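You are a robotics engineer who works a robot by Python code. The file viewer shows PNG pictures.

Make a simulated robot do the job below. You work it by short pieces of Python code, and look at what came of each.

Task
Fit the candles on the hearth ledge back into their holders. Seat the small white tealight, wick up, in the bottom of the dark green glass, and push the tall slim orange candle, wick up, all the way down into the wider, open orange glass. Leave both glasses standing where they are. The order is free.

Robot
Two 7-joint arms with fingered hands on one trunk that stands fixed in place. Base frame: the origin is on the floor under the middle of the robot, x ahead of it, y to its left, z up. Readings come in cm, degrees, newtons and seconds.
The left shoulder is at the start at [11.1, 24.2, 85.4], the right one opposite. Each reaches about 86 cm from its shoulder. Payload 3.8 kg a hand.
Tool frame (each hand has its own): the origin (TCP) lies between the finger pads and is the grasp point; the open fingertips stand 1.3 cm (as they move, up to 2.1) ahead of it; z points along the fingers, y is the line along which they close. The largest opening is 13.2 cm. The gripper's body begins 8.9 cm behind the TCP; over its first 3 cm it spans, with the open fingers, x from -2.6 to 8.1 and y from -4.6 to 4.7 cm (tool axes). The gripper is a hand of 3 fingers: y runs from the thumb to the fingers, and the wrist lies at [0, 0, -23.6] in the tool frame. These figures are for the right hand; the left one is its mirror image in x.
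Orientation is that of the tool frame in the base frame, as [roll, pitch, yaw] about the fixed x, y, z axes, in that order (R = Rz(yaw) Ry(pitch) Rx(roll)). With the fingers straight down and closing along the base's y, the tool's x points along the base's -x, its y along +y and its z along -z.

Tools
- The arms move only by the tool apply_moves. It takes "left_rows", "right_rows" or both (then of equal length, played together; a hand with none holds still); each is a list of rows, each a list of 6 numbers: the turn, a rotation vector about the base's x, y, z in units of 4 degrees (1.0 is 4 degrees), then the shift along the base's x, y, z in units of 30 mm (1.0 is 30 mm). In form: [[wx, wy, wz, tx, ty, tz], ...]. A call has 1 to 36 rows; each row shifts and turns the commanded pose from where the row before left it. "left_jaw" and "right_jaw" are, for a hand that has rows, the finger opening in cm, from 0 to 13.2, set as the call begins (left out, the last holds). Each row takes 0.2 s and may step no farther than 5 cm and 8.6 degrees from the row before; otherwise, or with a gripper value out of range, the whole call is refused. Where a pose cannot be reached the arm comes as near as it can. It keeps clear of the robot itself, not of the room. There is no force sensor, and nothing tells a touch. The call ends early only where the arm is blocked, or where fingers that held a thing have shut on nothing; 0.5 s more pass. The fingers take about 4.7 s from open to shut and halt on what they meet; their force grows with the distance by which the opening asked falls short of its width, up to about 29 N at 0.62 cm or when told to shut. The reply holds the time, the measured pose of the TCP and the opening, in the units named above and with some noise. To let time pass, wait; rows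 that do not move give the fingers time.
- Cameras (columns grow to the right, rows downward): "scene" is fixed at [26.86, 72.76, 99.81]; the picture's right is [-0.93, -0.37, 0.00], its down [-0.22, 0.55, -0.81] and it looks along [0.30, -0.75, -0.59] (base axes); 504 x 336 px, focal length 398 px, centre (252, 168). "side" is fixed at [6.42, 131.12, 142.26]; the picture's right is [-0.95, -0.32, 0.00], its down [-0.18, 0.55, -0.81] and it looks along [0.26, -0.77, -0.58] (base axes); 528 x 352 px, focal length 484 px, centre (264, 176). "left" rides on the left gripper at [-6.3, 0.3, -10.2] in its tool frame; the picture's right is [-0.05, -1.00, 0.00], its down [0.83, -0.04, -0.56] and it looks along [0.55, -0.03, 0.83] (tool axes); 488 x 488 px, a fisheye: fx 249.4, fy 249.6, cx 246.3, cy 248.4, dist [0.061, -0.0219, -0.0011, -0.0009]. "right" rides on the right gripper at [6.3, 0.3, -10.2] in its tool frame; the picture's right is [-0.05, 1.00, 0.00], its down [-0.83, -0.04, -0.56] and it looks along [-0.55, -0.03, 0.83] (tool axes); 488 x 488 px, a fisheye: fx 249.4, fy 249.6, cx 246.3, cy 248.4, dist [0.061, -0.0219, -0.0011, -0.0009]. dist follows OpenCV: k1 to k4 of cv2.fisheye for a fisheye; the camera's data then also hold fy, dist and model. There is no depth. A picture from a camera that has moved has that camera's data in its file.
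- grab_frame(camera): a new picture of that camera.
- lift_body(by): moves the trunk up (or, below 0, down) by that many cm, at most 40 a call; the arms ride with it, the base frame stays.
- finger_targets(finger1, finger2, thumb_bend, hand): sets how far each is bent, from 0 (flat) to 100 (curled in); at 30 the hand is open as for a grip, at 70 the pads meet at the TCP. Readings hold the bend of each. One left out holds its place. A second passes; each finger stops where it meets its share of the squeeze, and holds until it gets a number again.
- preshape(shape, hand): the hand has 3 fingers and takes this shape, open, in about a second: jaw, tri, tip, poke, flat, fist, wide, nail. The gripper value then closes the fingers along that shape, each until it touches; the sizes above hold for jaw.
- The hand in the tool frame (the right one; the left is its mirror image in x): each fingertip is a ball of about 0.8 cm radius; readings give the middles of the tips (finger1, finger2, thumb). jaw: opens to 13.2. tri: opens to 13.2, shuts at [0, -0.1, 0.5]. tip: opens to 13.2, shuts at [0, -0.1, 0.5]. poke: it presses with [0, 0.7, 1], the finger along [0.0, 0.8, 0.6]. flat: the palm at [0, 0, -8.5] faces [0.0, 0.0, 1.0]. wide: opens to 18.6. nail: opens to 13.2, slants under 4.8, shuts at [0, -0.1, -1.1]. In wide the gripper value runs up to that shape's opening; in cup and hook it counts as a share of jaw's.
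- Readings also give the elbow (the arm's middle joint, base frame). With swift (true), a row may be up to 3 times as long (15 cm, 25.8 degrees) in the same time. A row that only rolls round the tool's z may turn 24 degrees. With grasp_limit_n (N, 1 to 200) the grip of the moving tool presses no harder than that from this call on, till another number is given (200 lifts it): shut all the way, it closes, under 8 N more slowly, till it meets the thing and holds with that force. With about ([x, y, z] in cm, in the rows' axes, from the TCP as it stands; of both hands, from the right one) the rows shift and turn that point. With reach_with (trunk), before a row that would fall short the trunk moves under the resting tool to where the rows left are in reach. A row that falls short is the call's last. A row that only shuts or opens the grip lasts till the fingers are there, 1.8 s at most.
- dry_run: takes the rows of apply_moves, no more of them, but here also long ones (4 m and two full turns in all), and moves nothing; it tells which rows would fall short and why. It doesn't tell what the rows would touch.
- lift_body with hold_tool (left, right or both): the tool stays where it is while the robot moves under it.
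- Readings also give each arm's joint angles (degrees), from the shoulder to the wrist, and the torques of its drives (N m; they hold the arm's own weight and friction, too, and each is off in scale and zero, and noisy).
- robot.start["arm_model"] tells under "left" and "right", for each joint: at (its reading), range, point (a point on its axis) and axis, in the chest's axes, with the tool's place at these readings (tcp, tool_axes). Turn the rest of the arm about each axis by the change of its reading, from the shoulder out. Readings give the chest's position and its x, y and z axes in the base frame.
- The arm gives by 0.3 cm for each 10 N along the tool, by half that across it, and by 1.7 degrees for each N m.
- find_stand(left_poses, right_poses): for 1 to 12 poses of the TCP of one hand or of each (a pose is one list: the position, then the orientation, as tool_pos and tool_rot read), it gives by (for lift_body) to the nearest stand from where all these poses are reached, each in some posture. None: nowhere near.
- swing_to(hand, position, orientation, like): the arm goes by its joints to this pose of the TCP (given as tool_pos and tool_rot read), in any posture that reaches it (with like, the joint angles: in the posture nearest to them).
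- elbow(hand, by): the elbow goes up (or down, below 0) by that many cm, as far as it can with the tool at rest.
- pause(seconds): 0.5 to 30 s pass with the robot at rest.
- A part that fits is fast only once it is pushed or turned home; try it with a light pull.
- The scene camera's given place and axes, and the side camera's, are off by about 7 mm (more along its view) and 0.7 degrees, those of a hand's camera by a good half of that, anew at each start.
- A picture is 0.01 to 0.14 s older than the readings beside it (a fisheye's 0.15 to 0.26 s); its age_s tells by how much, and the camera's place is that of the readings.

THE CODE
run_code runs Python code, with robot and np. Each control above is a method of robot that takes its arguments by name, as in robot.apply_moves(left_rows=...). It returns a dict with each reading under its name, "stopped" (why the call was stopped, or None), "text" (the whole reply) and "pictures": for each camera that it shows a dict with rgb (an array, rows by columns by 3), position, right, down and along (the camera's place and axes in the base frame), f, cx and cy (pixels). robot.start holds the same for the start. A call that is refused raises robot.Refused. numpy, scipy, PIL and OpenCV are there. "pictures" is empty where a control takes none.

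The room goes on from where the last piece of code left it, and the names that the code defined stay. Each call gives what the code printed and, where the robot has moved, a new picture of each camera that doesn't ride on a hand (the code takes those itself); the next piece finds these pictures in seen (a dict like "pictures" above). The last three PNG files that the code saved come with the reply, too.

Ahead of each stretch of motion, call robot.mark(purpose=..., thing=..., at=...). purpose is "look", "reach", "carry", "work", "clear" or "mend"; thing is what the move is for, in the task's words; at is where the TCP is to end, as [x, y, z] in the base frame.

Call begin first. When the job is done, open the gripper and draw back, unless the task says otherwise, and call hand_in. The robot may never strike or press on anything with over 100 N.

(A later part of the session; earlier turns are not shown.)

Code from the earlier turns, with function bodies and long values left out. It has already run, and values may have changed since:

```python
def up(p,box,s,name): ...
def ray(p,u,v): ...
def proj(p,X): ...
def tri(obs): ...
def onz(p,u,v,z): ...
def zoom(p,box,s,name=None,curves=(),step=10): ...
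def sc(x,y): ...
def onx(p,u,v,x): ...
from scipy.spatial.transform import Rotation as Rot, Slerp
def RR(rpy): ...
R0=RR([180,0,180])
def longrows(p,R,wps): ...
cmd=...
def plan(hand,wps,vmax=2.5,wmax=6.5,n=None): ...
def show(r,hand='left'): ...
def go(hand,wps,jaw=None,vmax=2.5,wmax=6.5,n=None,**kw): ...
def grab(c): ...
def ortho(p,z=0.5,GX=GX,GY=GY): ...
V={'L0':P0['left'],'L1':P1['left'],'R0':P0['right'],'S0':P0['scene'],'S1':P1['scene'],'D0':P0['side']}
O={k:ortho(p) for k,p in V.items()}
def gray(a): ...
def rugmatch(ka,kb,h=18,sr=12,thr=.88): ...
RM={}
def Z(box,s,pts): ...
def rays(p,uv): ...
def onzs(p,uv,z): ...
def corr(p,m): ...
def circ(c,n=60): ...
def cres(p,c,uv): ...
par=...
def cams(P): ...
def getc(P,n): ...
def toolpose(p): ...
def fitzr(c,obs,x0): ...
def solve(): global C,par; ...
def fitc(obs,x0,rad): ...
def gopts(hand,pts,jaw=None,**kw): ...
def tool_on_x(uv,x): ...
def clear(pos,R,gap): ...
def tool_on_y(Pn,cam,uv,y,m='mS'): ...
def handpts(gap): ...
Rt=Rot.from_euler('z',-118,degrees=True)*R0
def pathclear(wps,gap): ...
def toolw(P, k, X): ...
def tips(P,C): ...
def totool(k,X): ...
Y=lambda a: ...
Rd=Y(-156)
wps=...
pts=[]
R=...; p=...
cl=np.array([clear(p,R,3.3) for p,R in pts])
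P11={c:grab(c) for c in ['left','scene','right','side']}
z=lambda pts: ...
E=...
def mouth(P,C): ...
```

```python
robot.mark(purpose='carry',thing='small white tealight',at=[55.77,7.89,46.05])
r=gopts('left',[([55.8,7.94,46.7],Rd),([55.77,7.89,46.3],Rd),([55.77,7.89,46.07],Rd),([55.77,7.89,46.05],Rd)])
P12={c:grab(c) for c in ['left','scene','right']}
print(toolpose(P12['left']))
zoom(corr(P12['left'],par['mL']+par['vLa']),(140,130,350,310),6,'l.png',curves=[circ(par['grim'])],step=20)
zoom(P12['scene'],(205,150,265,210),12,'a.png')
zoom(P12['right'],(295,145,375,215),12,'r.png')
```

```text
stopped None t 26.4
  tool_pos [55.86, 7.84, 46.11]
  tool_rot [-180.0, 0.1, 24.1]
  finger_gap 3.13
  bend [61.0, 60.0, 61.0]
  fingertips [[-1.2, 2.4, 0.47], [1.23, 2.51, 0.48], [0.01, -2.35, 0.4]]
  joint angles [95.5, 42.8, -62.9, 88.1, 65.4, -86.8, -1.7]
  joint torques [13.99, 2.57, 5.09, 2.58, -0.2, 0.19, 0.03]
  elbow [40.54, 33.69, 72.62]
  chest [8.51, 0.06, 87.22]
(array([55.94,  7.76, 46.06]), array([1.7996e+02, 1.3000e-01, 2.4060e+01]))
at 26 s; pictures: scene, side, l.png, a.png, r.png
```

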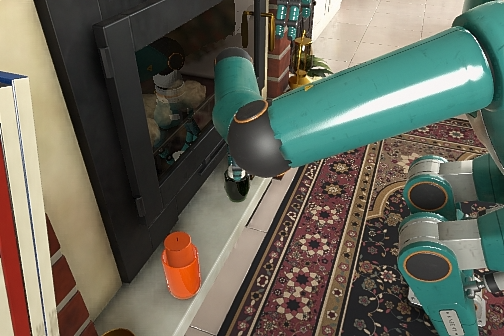

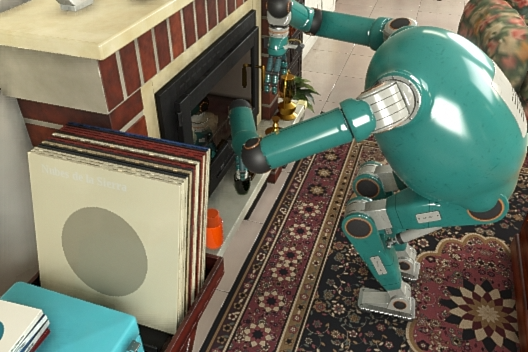

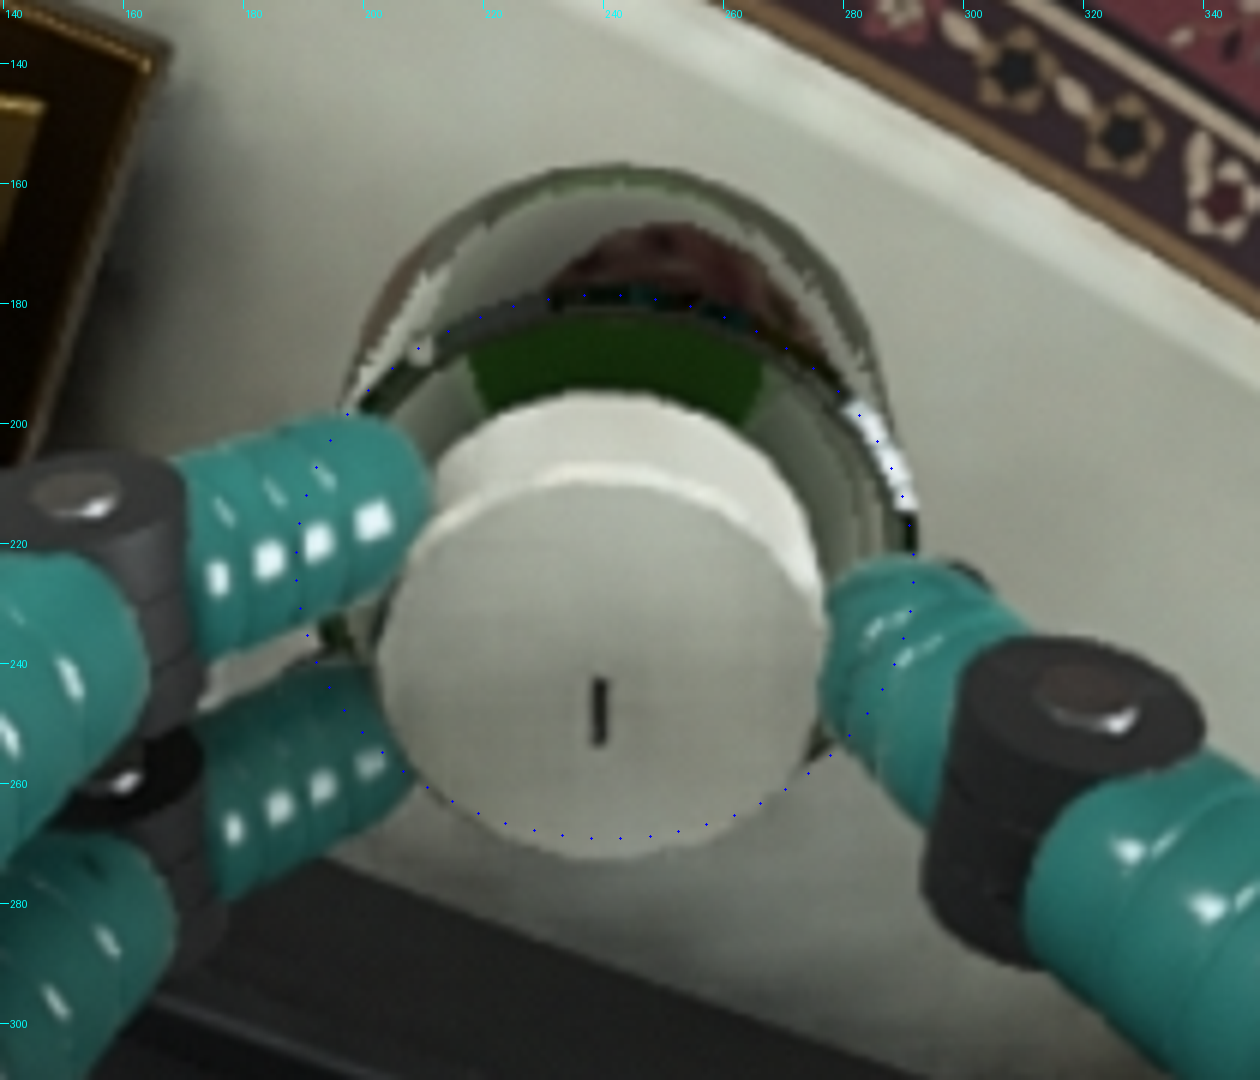

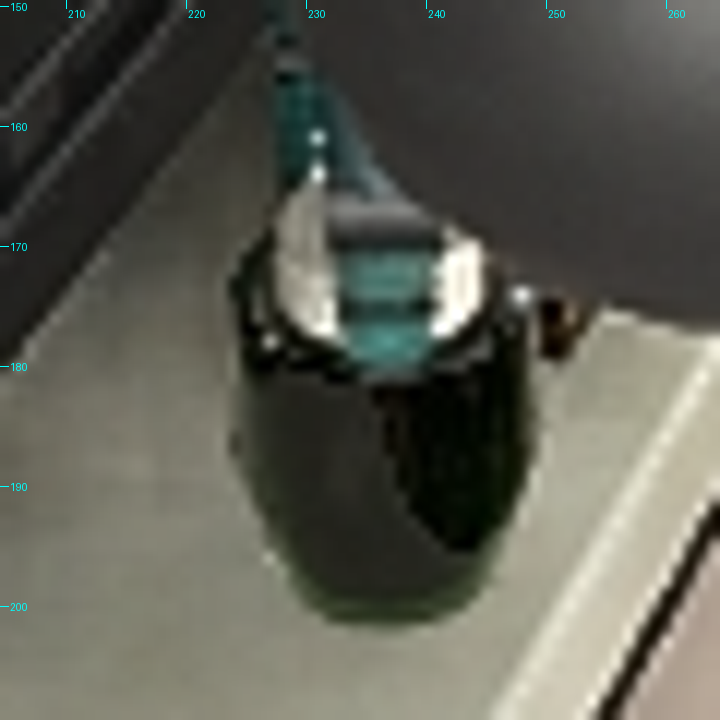

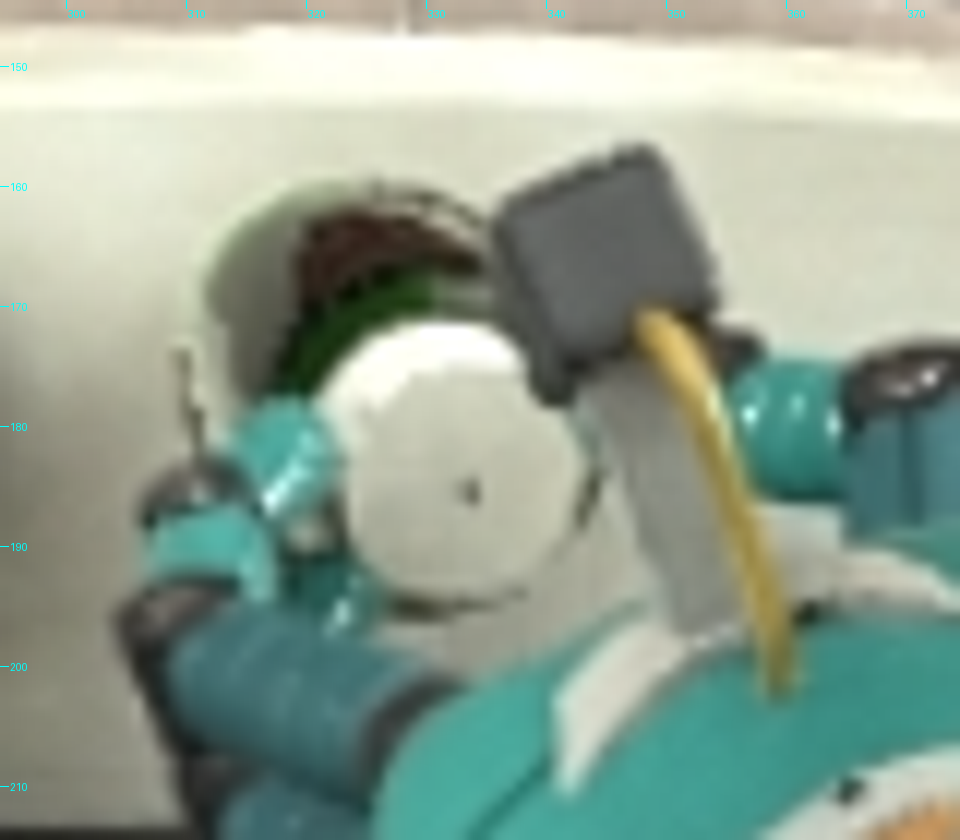

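```python
robot.mark(purpose='clear',thing='small white tealight',at=[55.77,7.89,46.05])
r=robot.apply_moves(left_rows=[[0]*6],left_jaw=5.0); show(r)
P13={c:grab(c) for c in ['left','scene','right']}
zoom(P13['left'],(140,130,350,310),6,'l.png',step=20)
zoom(P13['scene'],(205,150,265,210),12,'a.png')
zoom(P13['right'],(295,145,375,215),12,'r.png')
```

```text
stopped None t 27.6
  tool_pos [55.87, 7.85, 46.13]
  tool_rot [-180.0, 0.1, 24.1]
  finger_gap 4.93
  bend [55.0, 55.0, 55.0]
  fingertips [[-1.17, 3.37, 0.53], [1.19, 3.29, 0.46], [0.02, -3.39, 0.45]]
  joint angles [95.5, 42.8, -62.9, 88.1, 65.4, -86.8, -1.7]
  joint torques [14.62, 3.09, 5.21, 2.85, -0.12, 0.13, 0.0]
  elbow [40.54, 33.69, 72.62]
  chest [8.51, 0.06, 87.22]
at 28 s; pictures: scene, side, l.png, a.png, r.png
```

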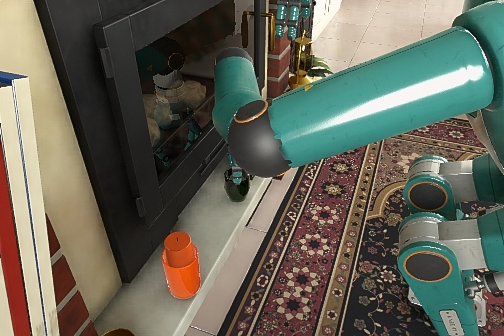

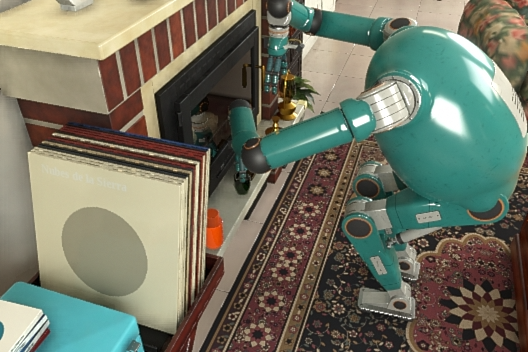

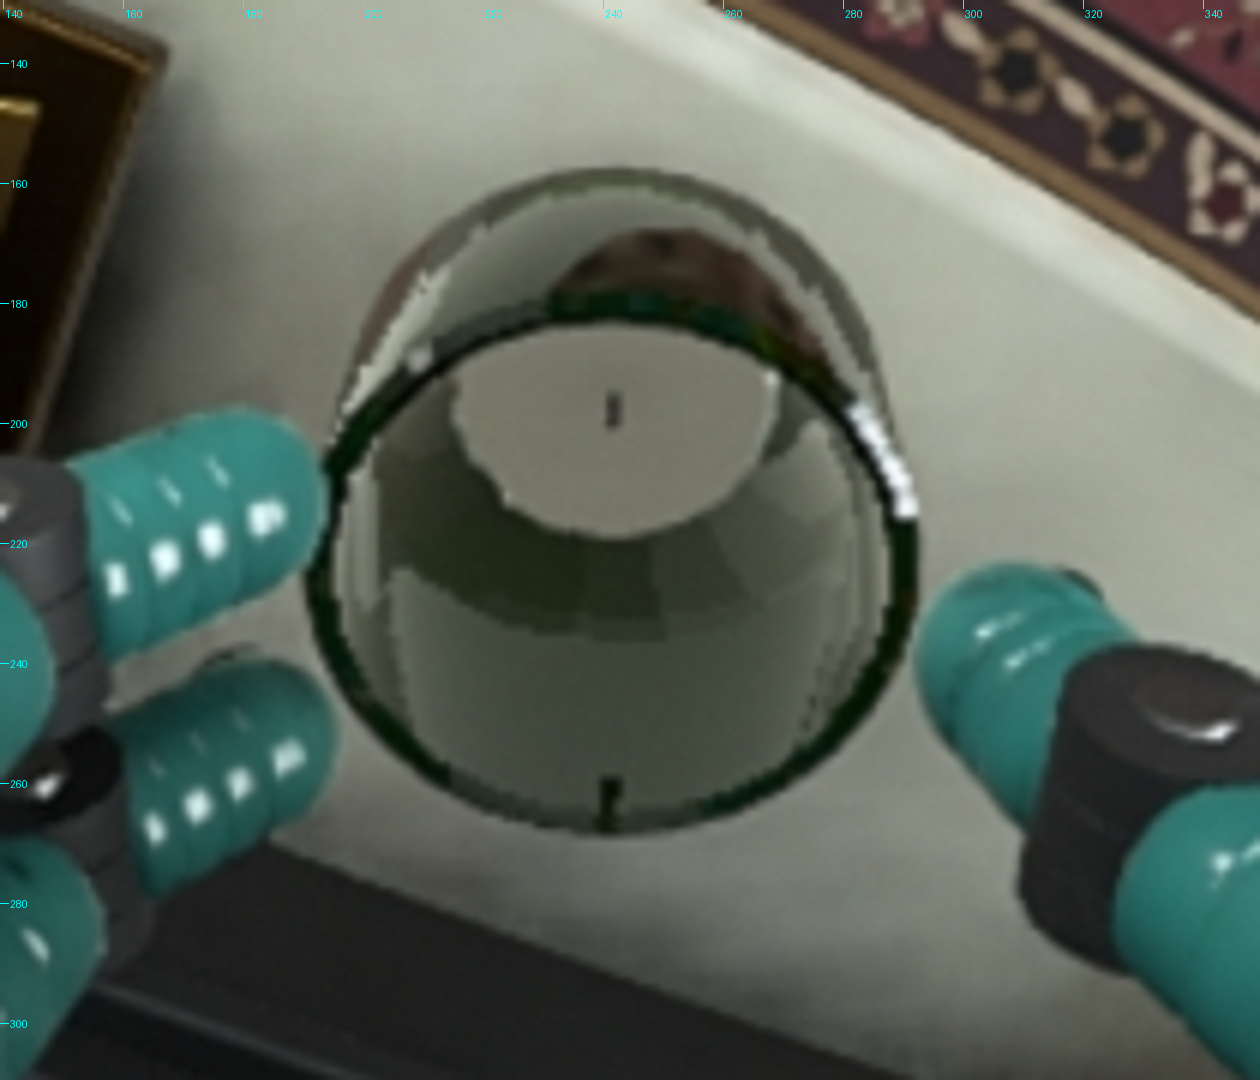

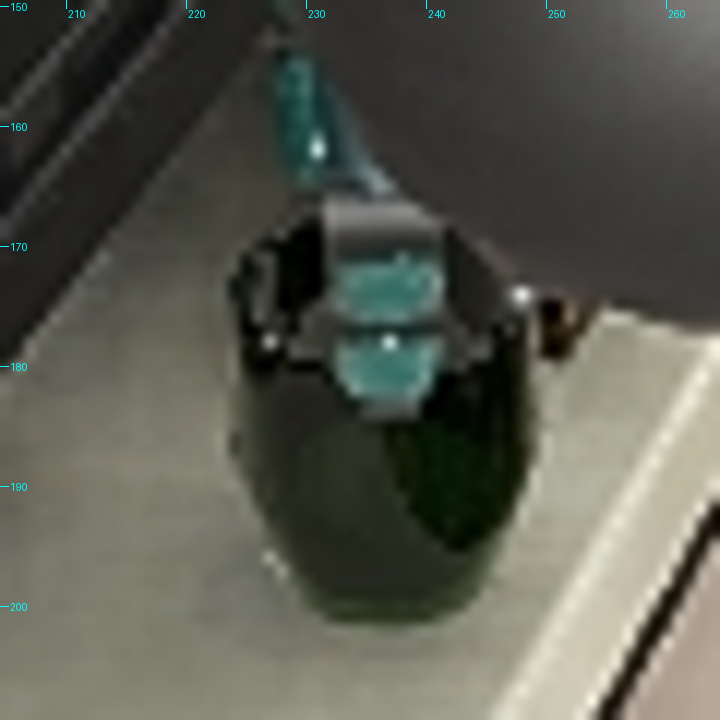

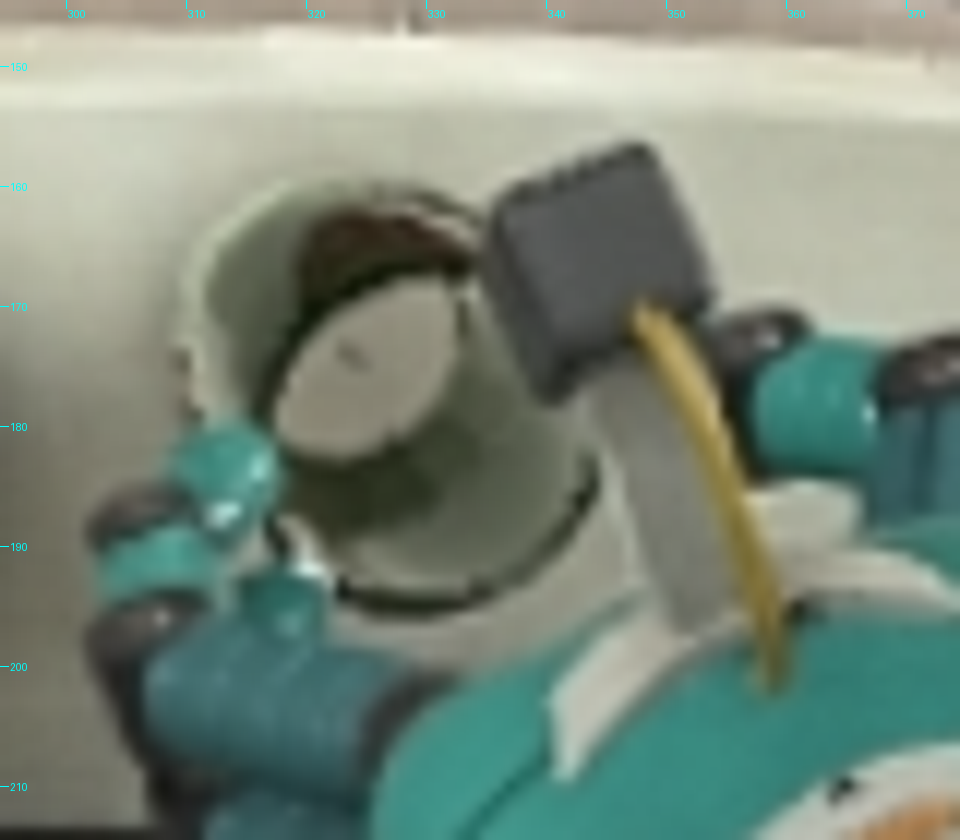

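```python
z=lambda pts:Z((140,130),6,pts)
Lb=corr(P13['left'],par['mL']+par['vLa']);Rb=corr(P13['right'],par['mR']+par['vRa'])
zr=lambda pts:Z((295,145),12,pts)
print('rim',fitc([(Lb,z([(615,289),(305,570),(920,565),(612,837),(385,745),(835,752)]))],[56,7.8,44.5],2.8))
t,_=fitc([(Lb,z([(452,395),(779,385),(612,539),(503,500),(725,497)])),(Rb,zr([(458,325),(335,462),(425,405),(278,432)]))],[56,7.8,40],1.89);print('tea top',t,_)
print('wick foot',tri([(Lb,*z([(614,395)])[0]),(Rb,*zr([(343,346)])[0])]),'tip',tri([(Lb,*z([(613,425)])[0]),(Rb,*zr([(358,362)])[0])]))
print('expected top',38.43+1.45)
zoom(Lb,(170,150,320,290),7,'l.png',curves=[circ(np.r_[par['grim'][:2],39.88,1.89]),circ(par['grim'])],step=20)
```

```text
rim (array([56.06,  7.85, 44.51]), array([ 0.2, -0.2, -0.2,  0.4, -0. , -0.1]))
tea top [55.97  7.74 40.05] [-0.1  0.4  0.   0.3 -0.2 -0.2  0.7 -0.6 -0.3]
wick foot (array([56.21,  7.85, 39.49]), [0.02, 0.02]) tip (array([56.23,  7.87, 40.33]), [0.01, 0.01])
expected top 39.88
at 28 s; pictures: l.png
```

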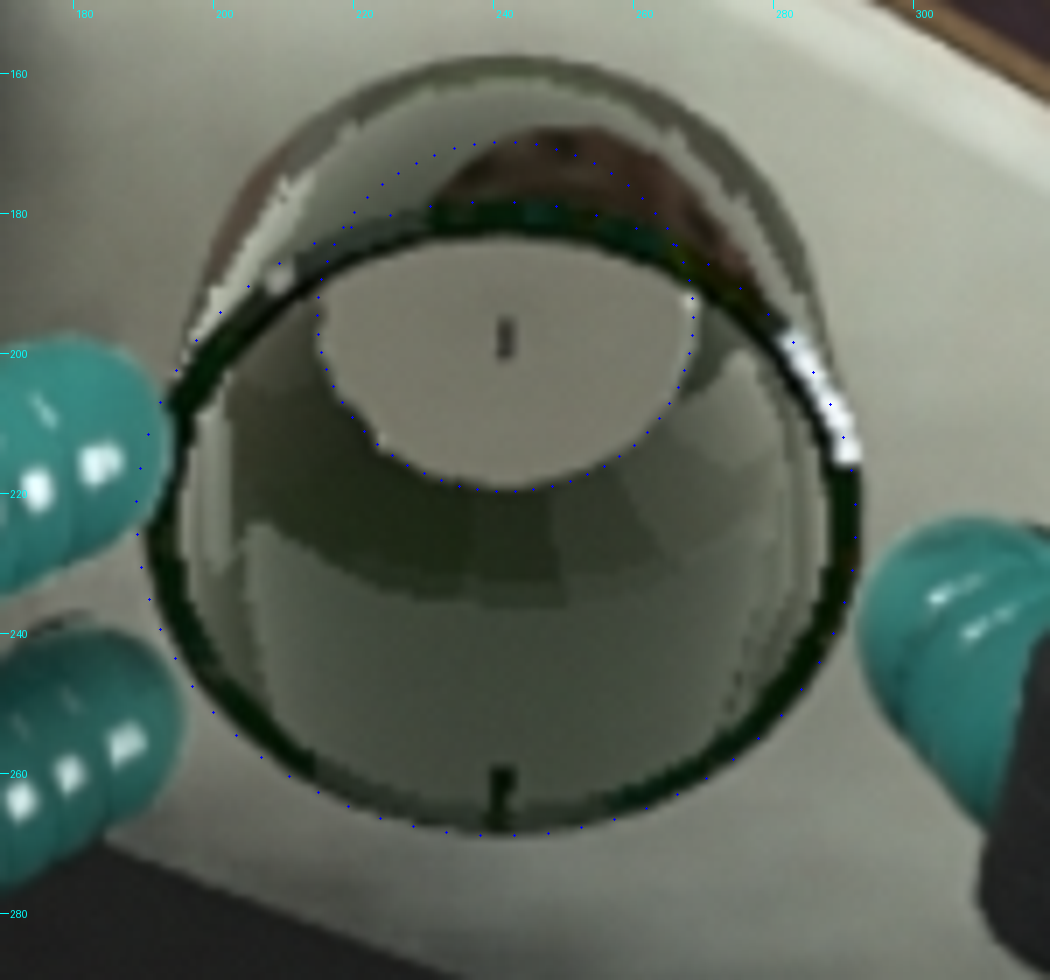

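```python
wps=[([55.2,8.4,49.5],Rd),([51.5,12,54.5],Rd),([45,18,58],Rd)]
d=robot.dry_run(left_rows=[[float(x) for x in r] for r in plan('left',wps,2.2)])['text'];print(d)
if d.startswith('every'):
    robot.mark(purpose='clear',thing='small white tealight',at=[45,18,58])
    r=go('left',wps,jaw=10,vmax=2.2)
    P14={c:grab(c) for c in ['left','scene','right']}
    zoom(corr(P14['left'],par['mL']),(60,140,460,400),3,'l.png',curves=[circ(par[k]) for k in('grim','orim','c2')],step=20)
    up(P14['right'],(0,80,488,320),3,'r.png')
```

```text
every row is in reach
left fingertips at the last pose, as now bent (base frame): [[45.3, 14.4, 57.5], [47.5, 15.4, 57.5], [43.7, 21.0, 57.6]]
stopped None t 30.4
  tool_pos [45.04, 17.9, 58.07]
  tool_rot [179.9, 0.1, 24.1]
  finger_gap 9.8
  bend [40.0, 40.0, 41.0]
  fingertips [[-1.19, 5.78, 0.48], [1.22, 5.79, 0.46], [0.0, -5.93, 0.37]]
  joint angles [91.5, 69.8, -52.0, 126.9, 79.4, -95.0, 10.4]
  joint torques [10.23, 4.84, 5.02, 1.4, -0.04, 0.11, -0.02]
  elbow [35.11, 45.9, 79.66]
  chest [8.5, 0.06, 87.23]
at 30 s; pictures: scene, side, l.png, r.png
```

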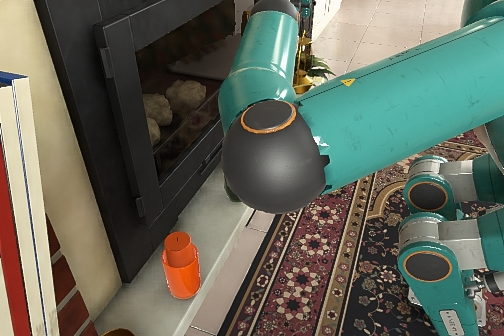

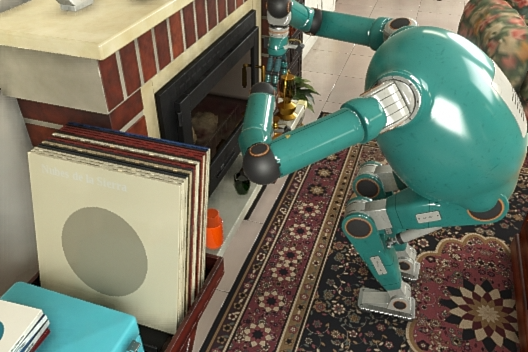

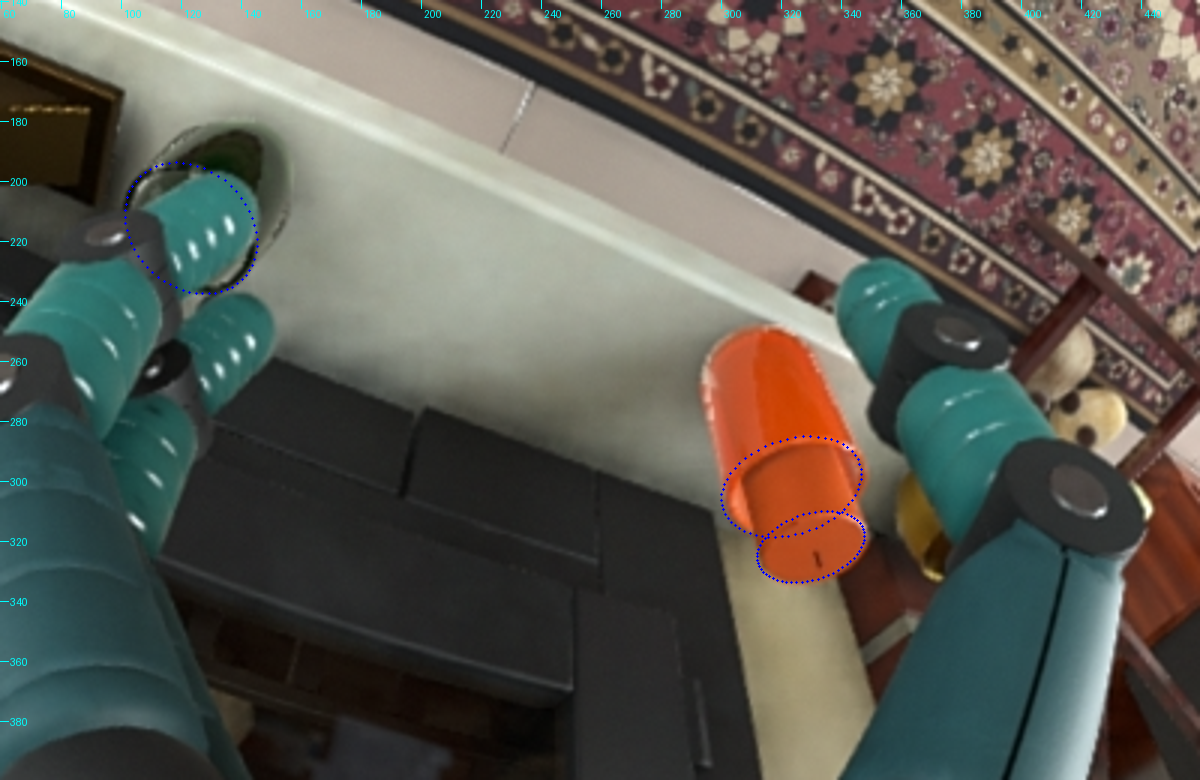

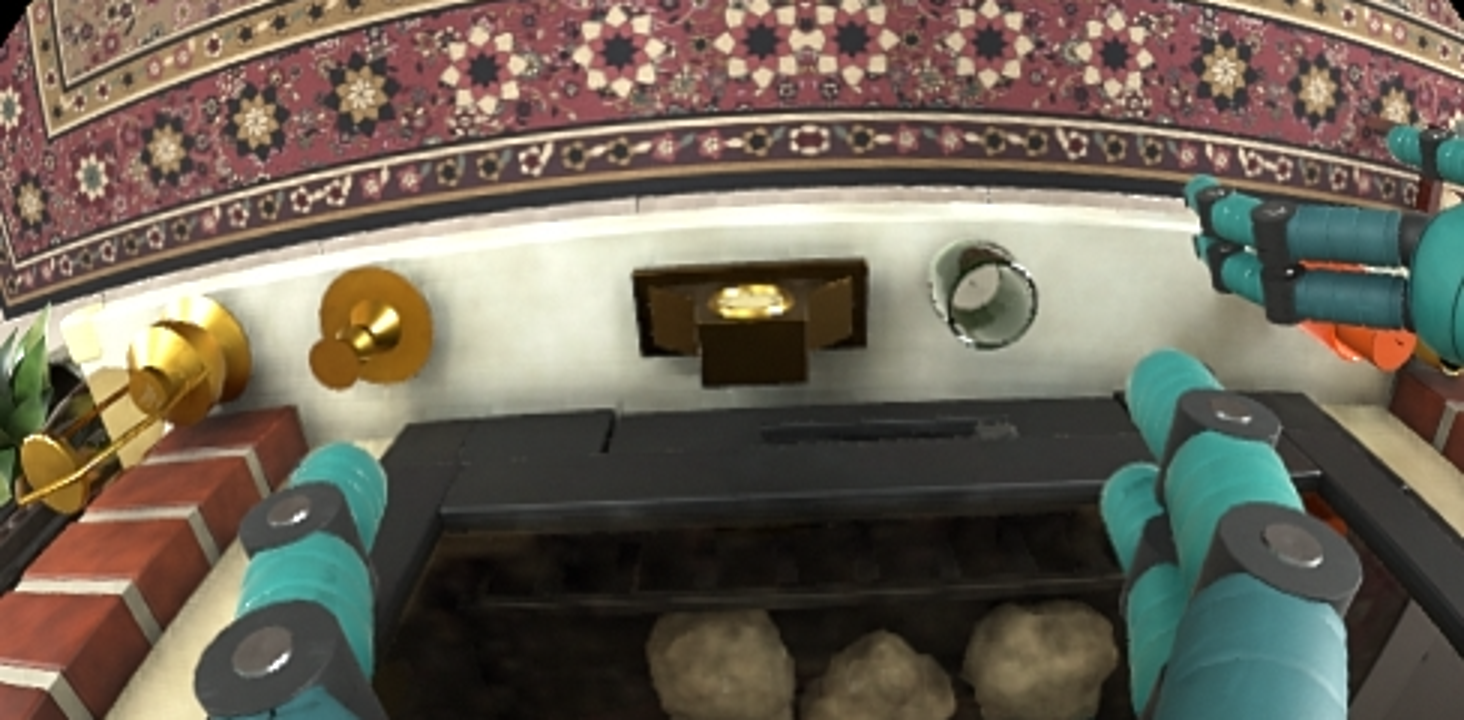

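Request:
hand_in()

```text
Handed in.
```

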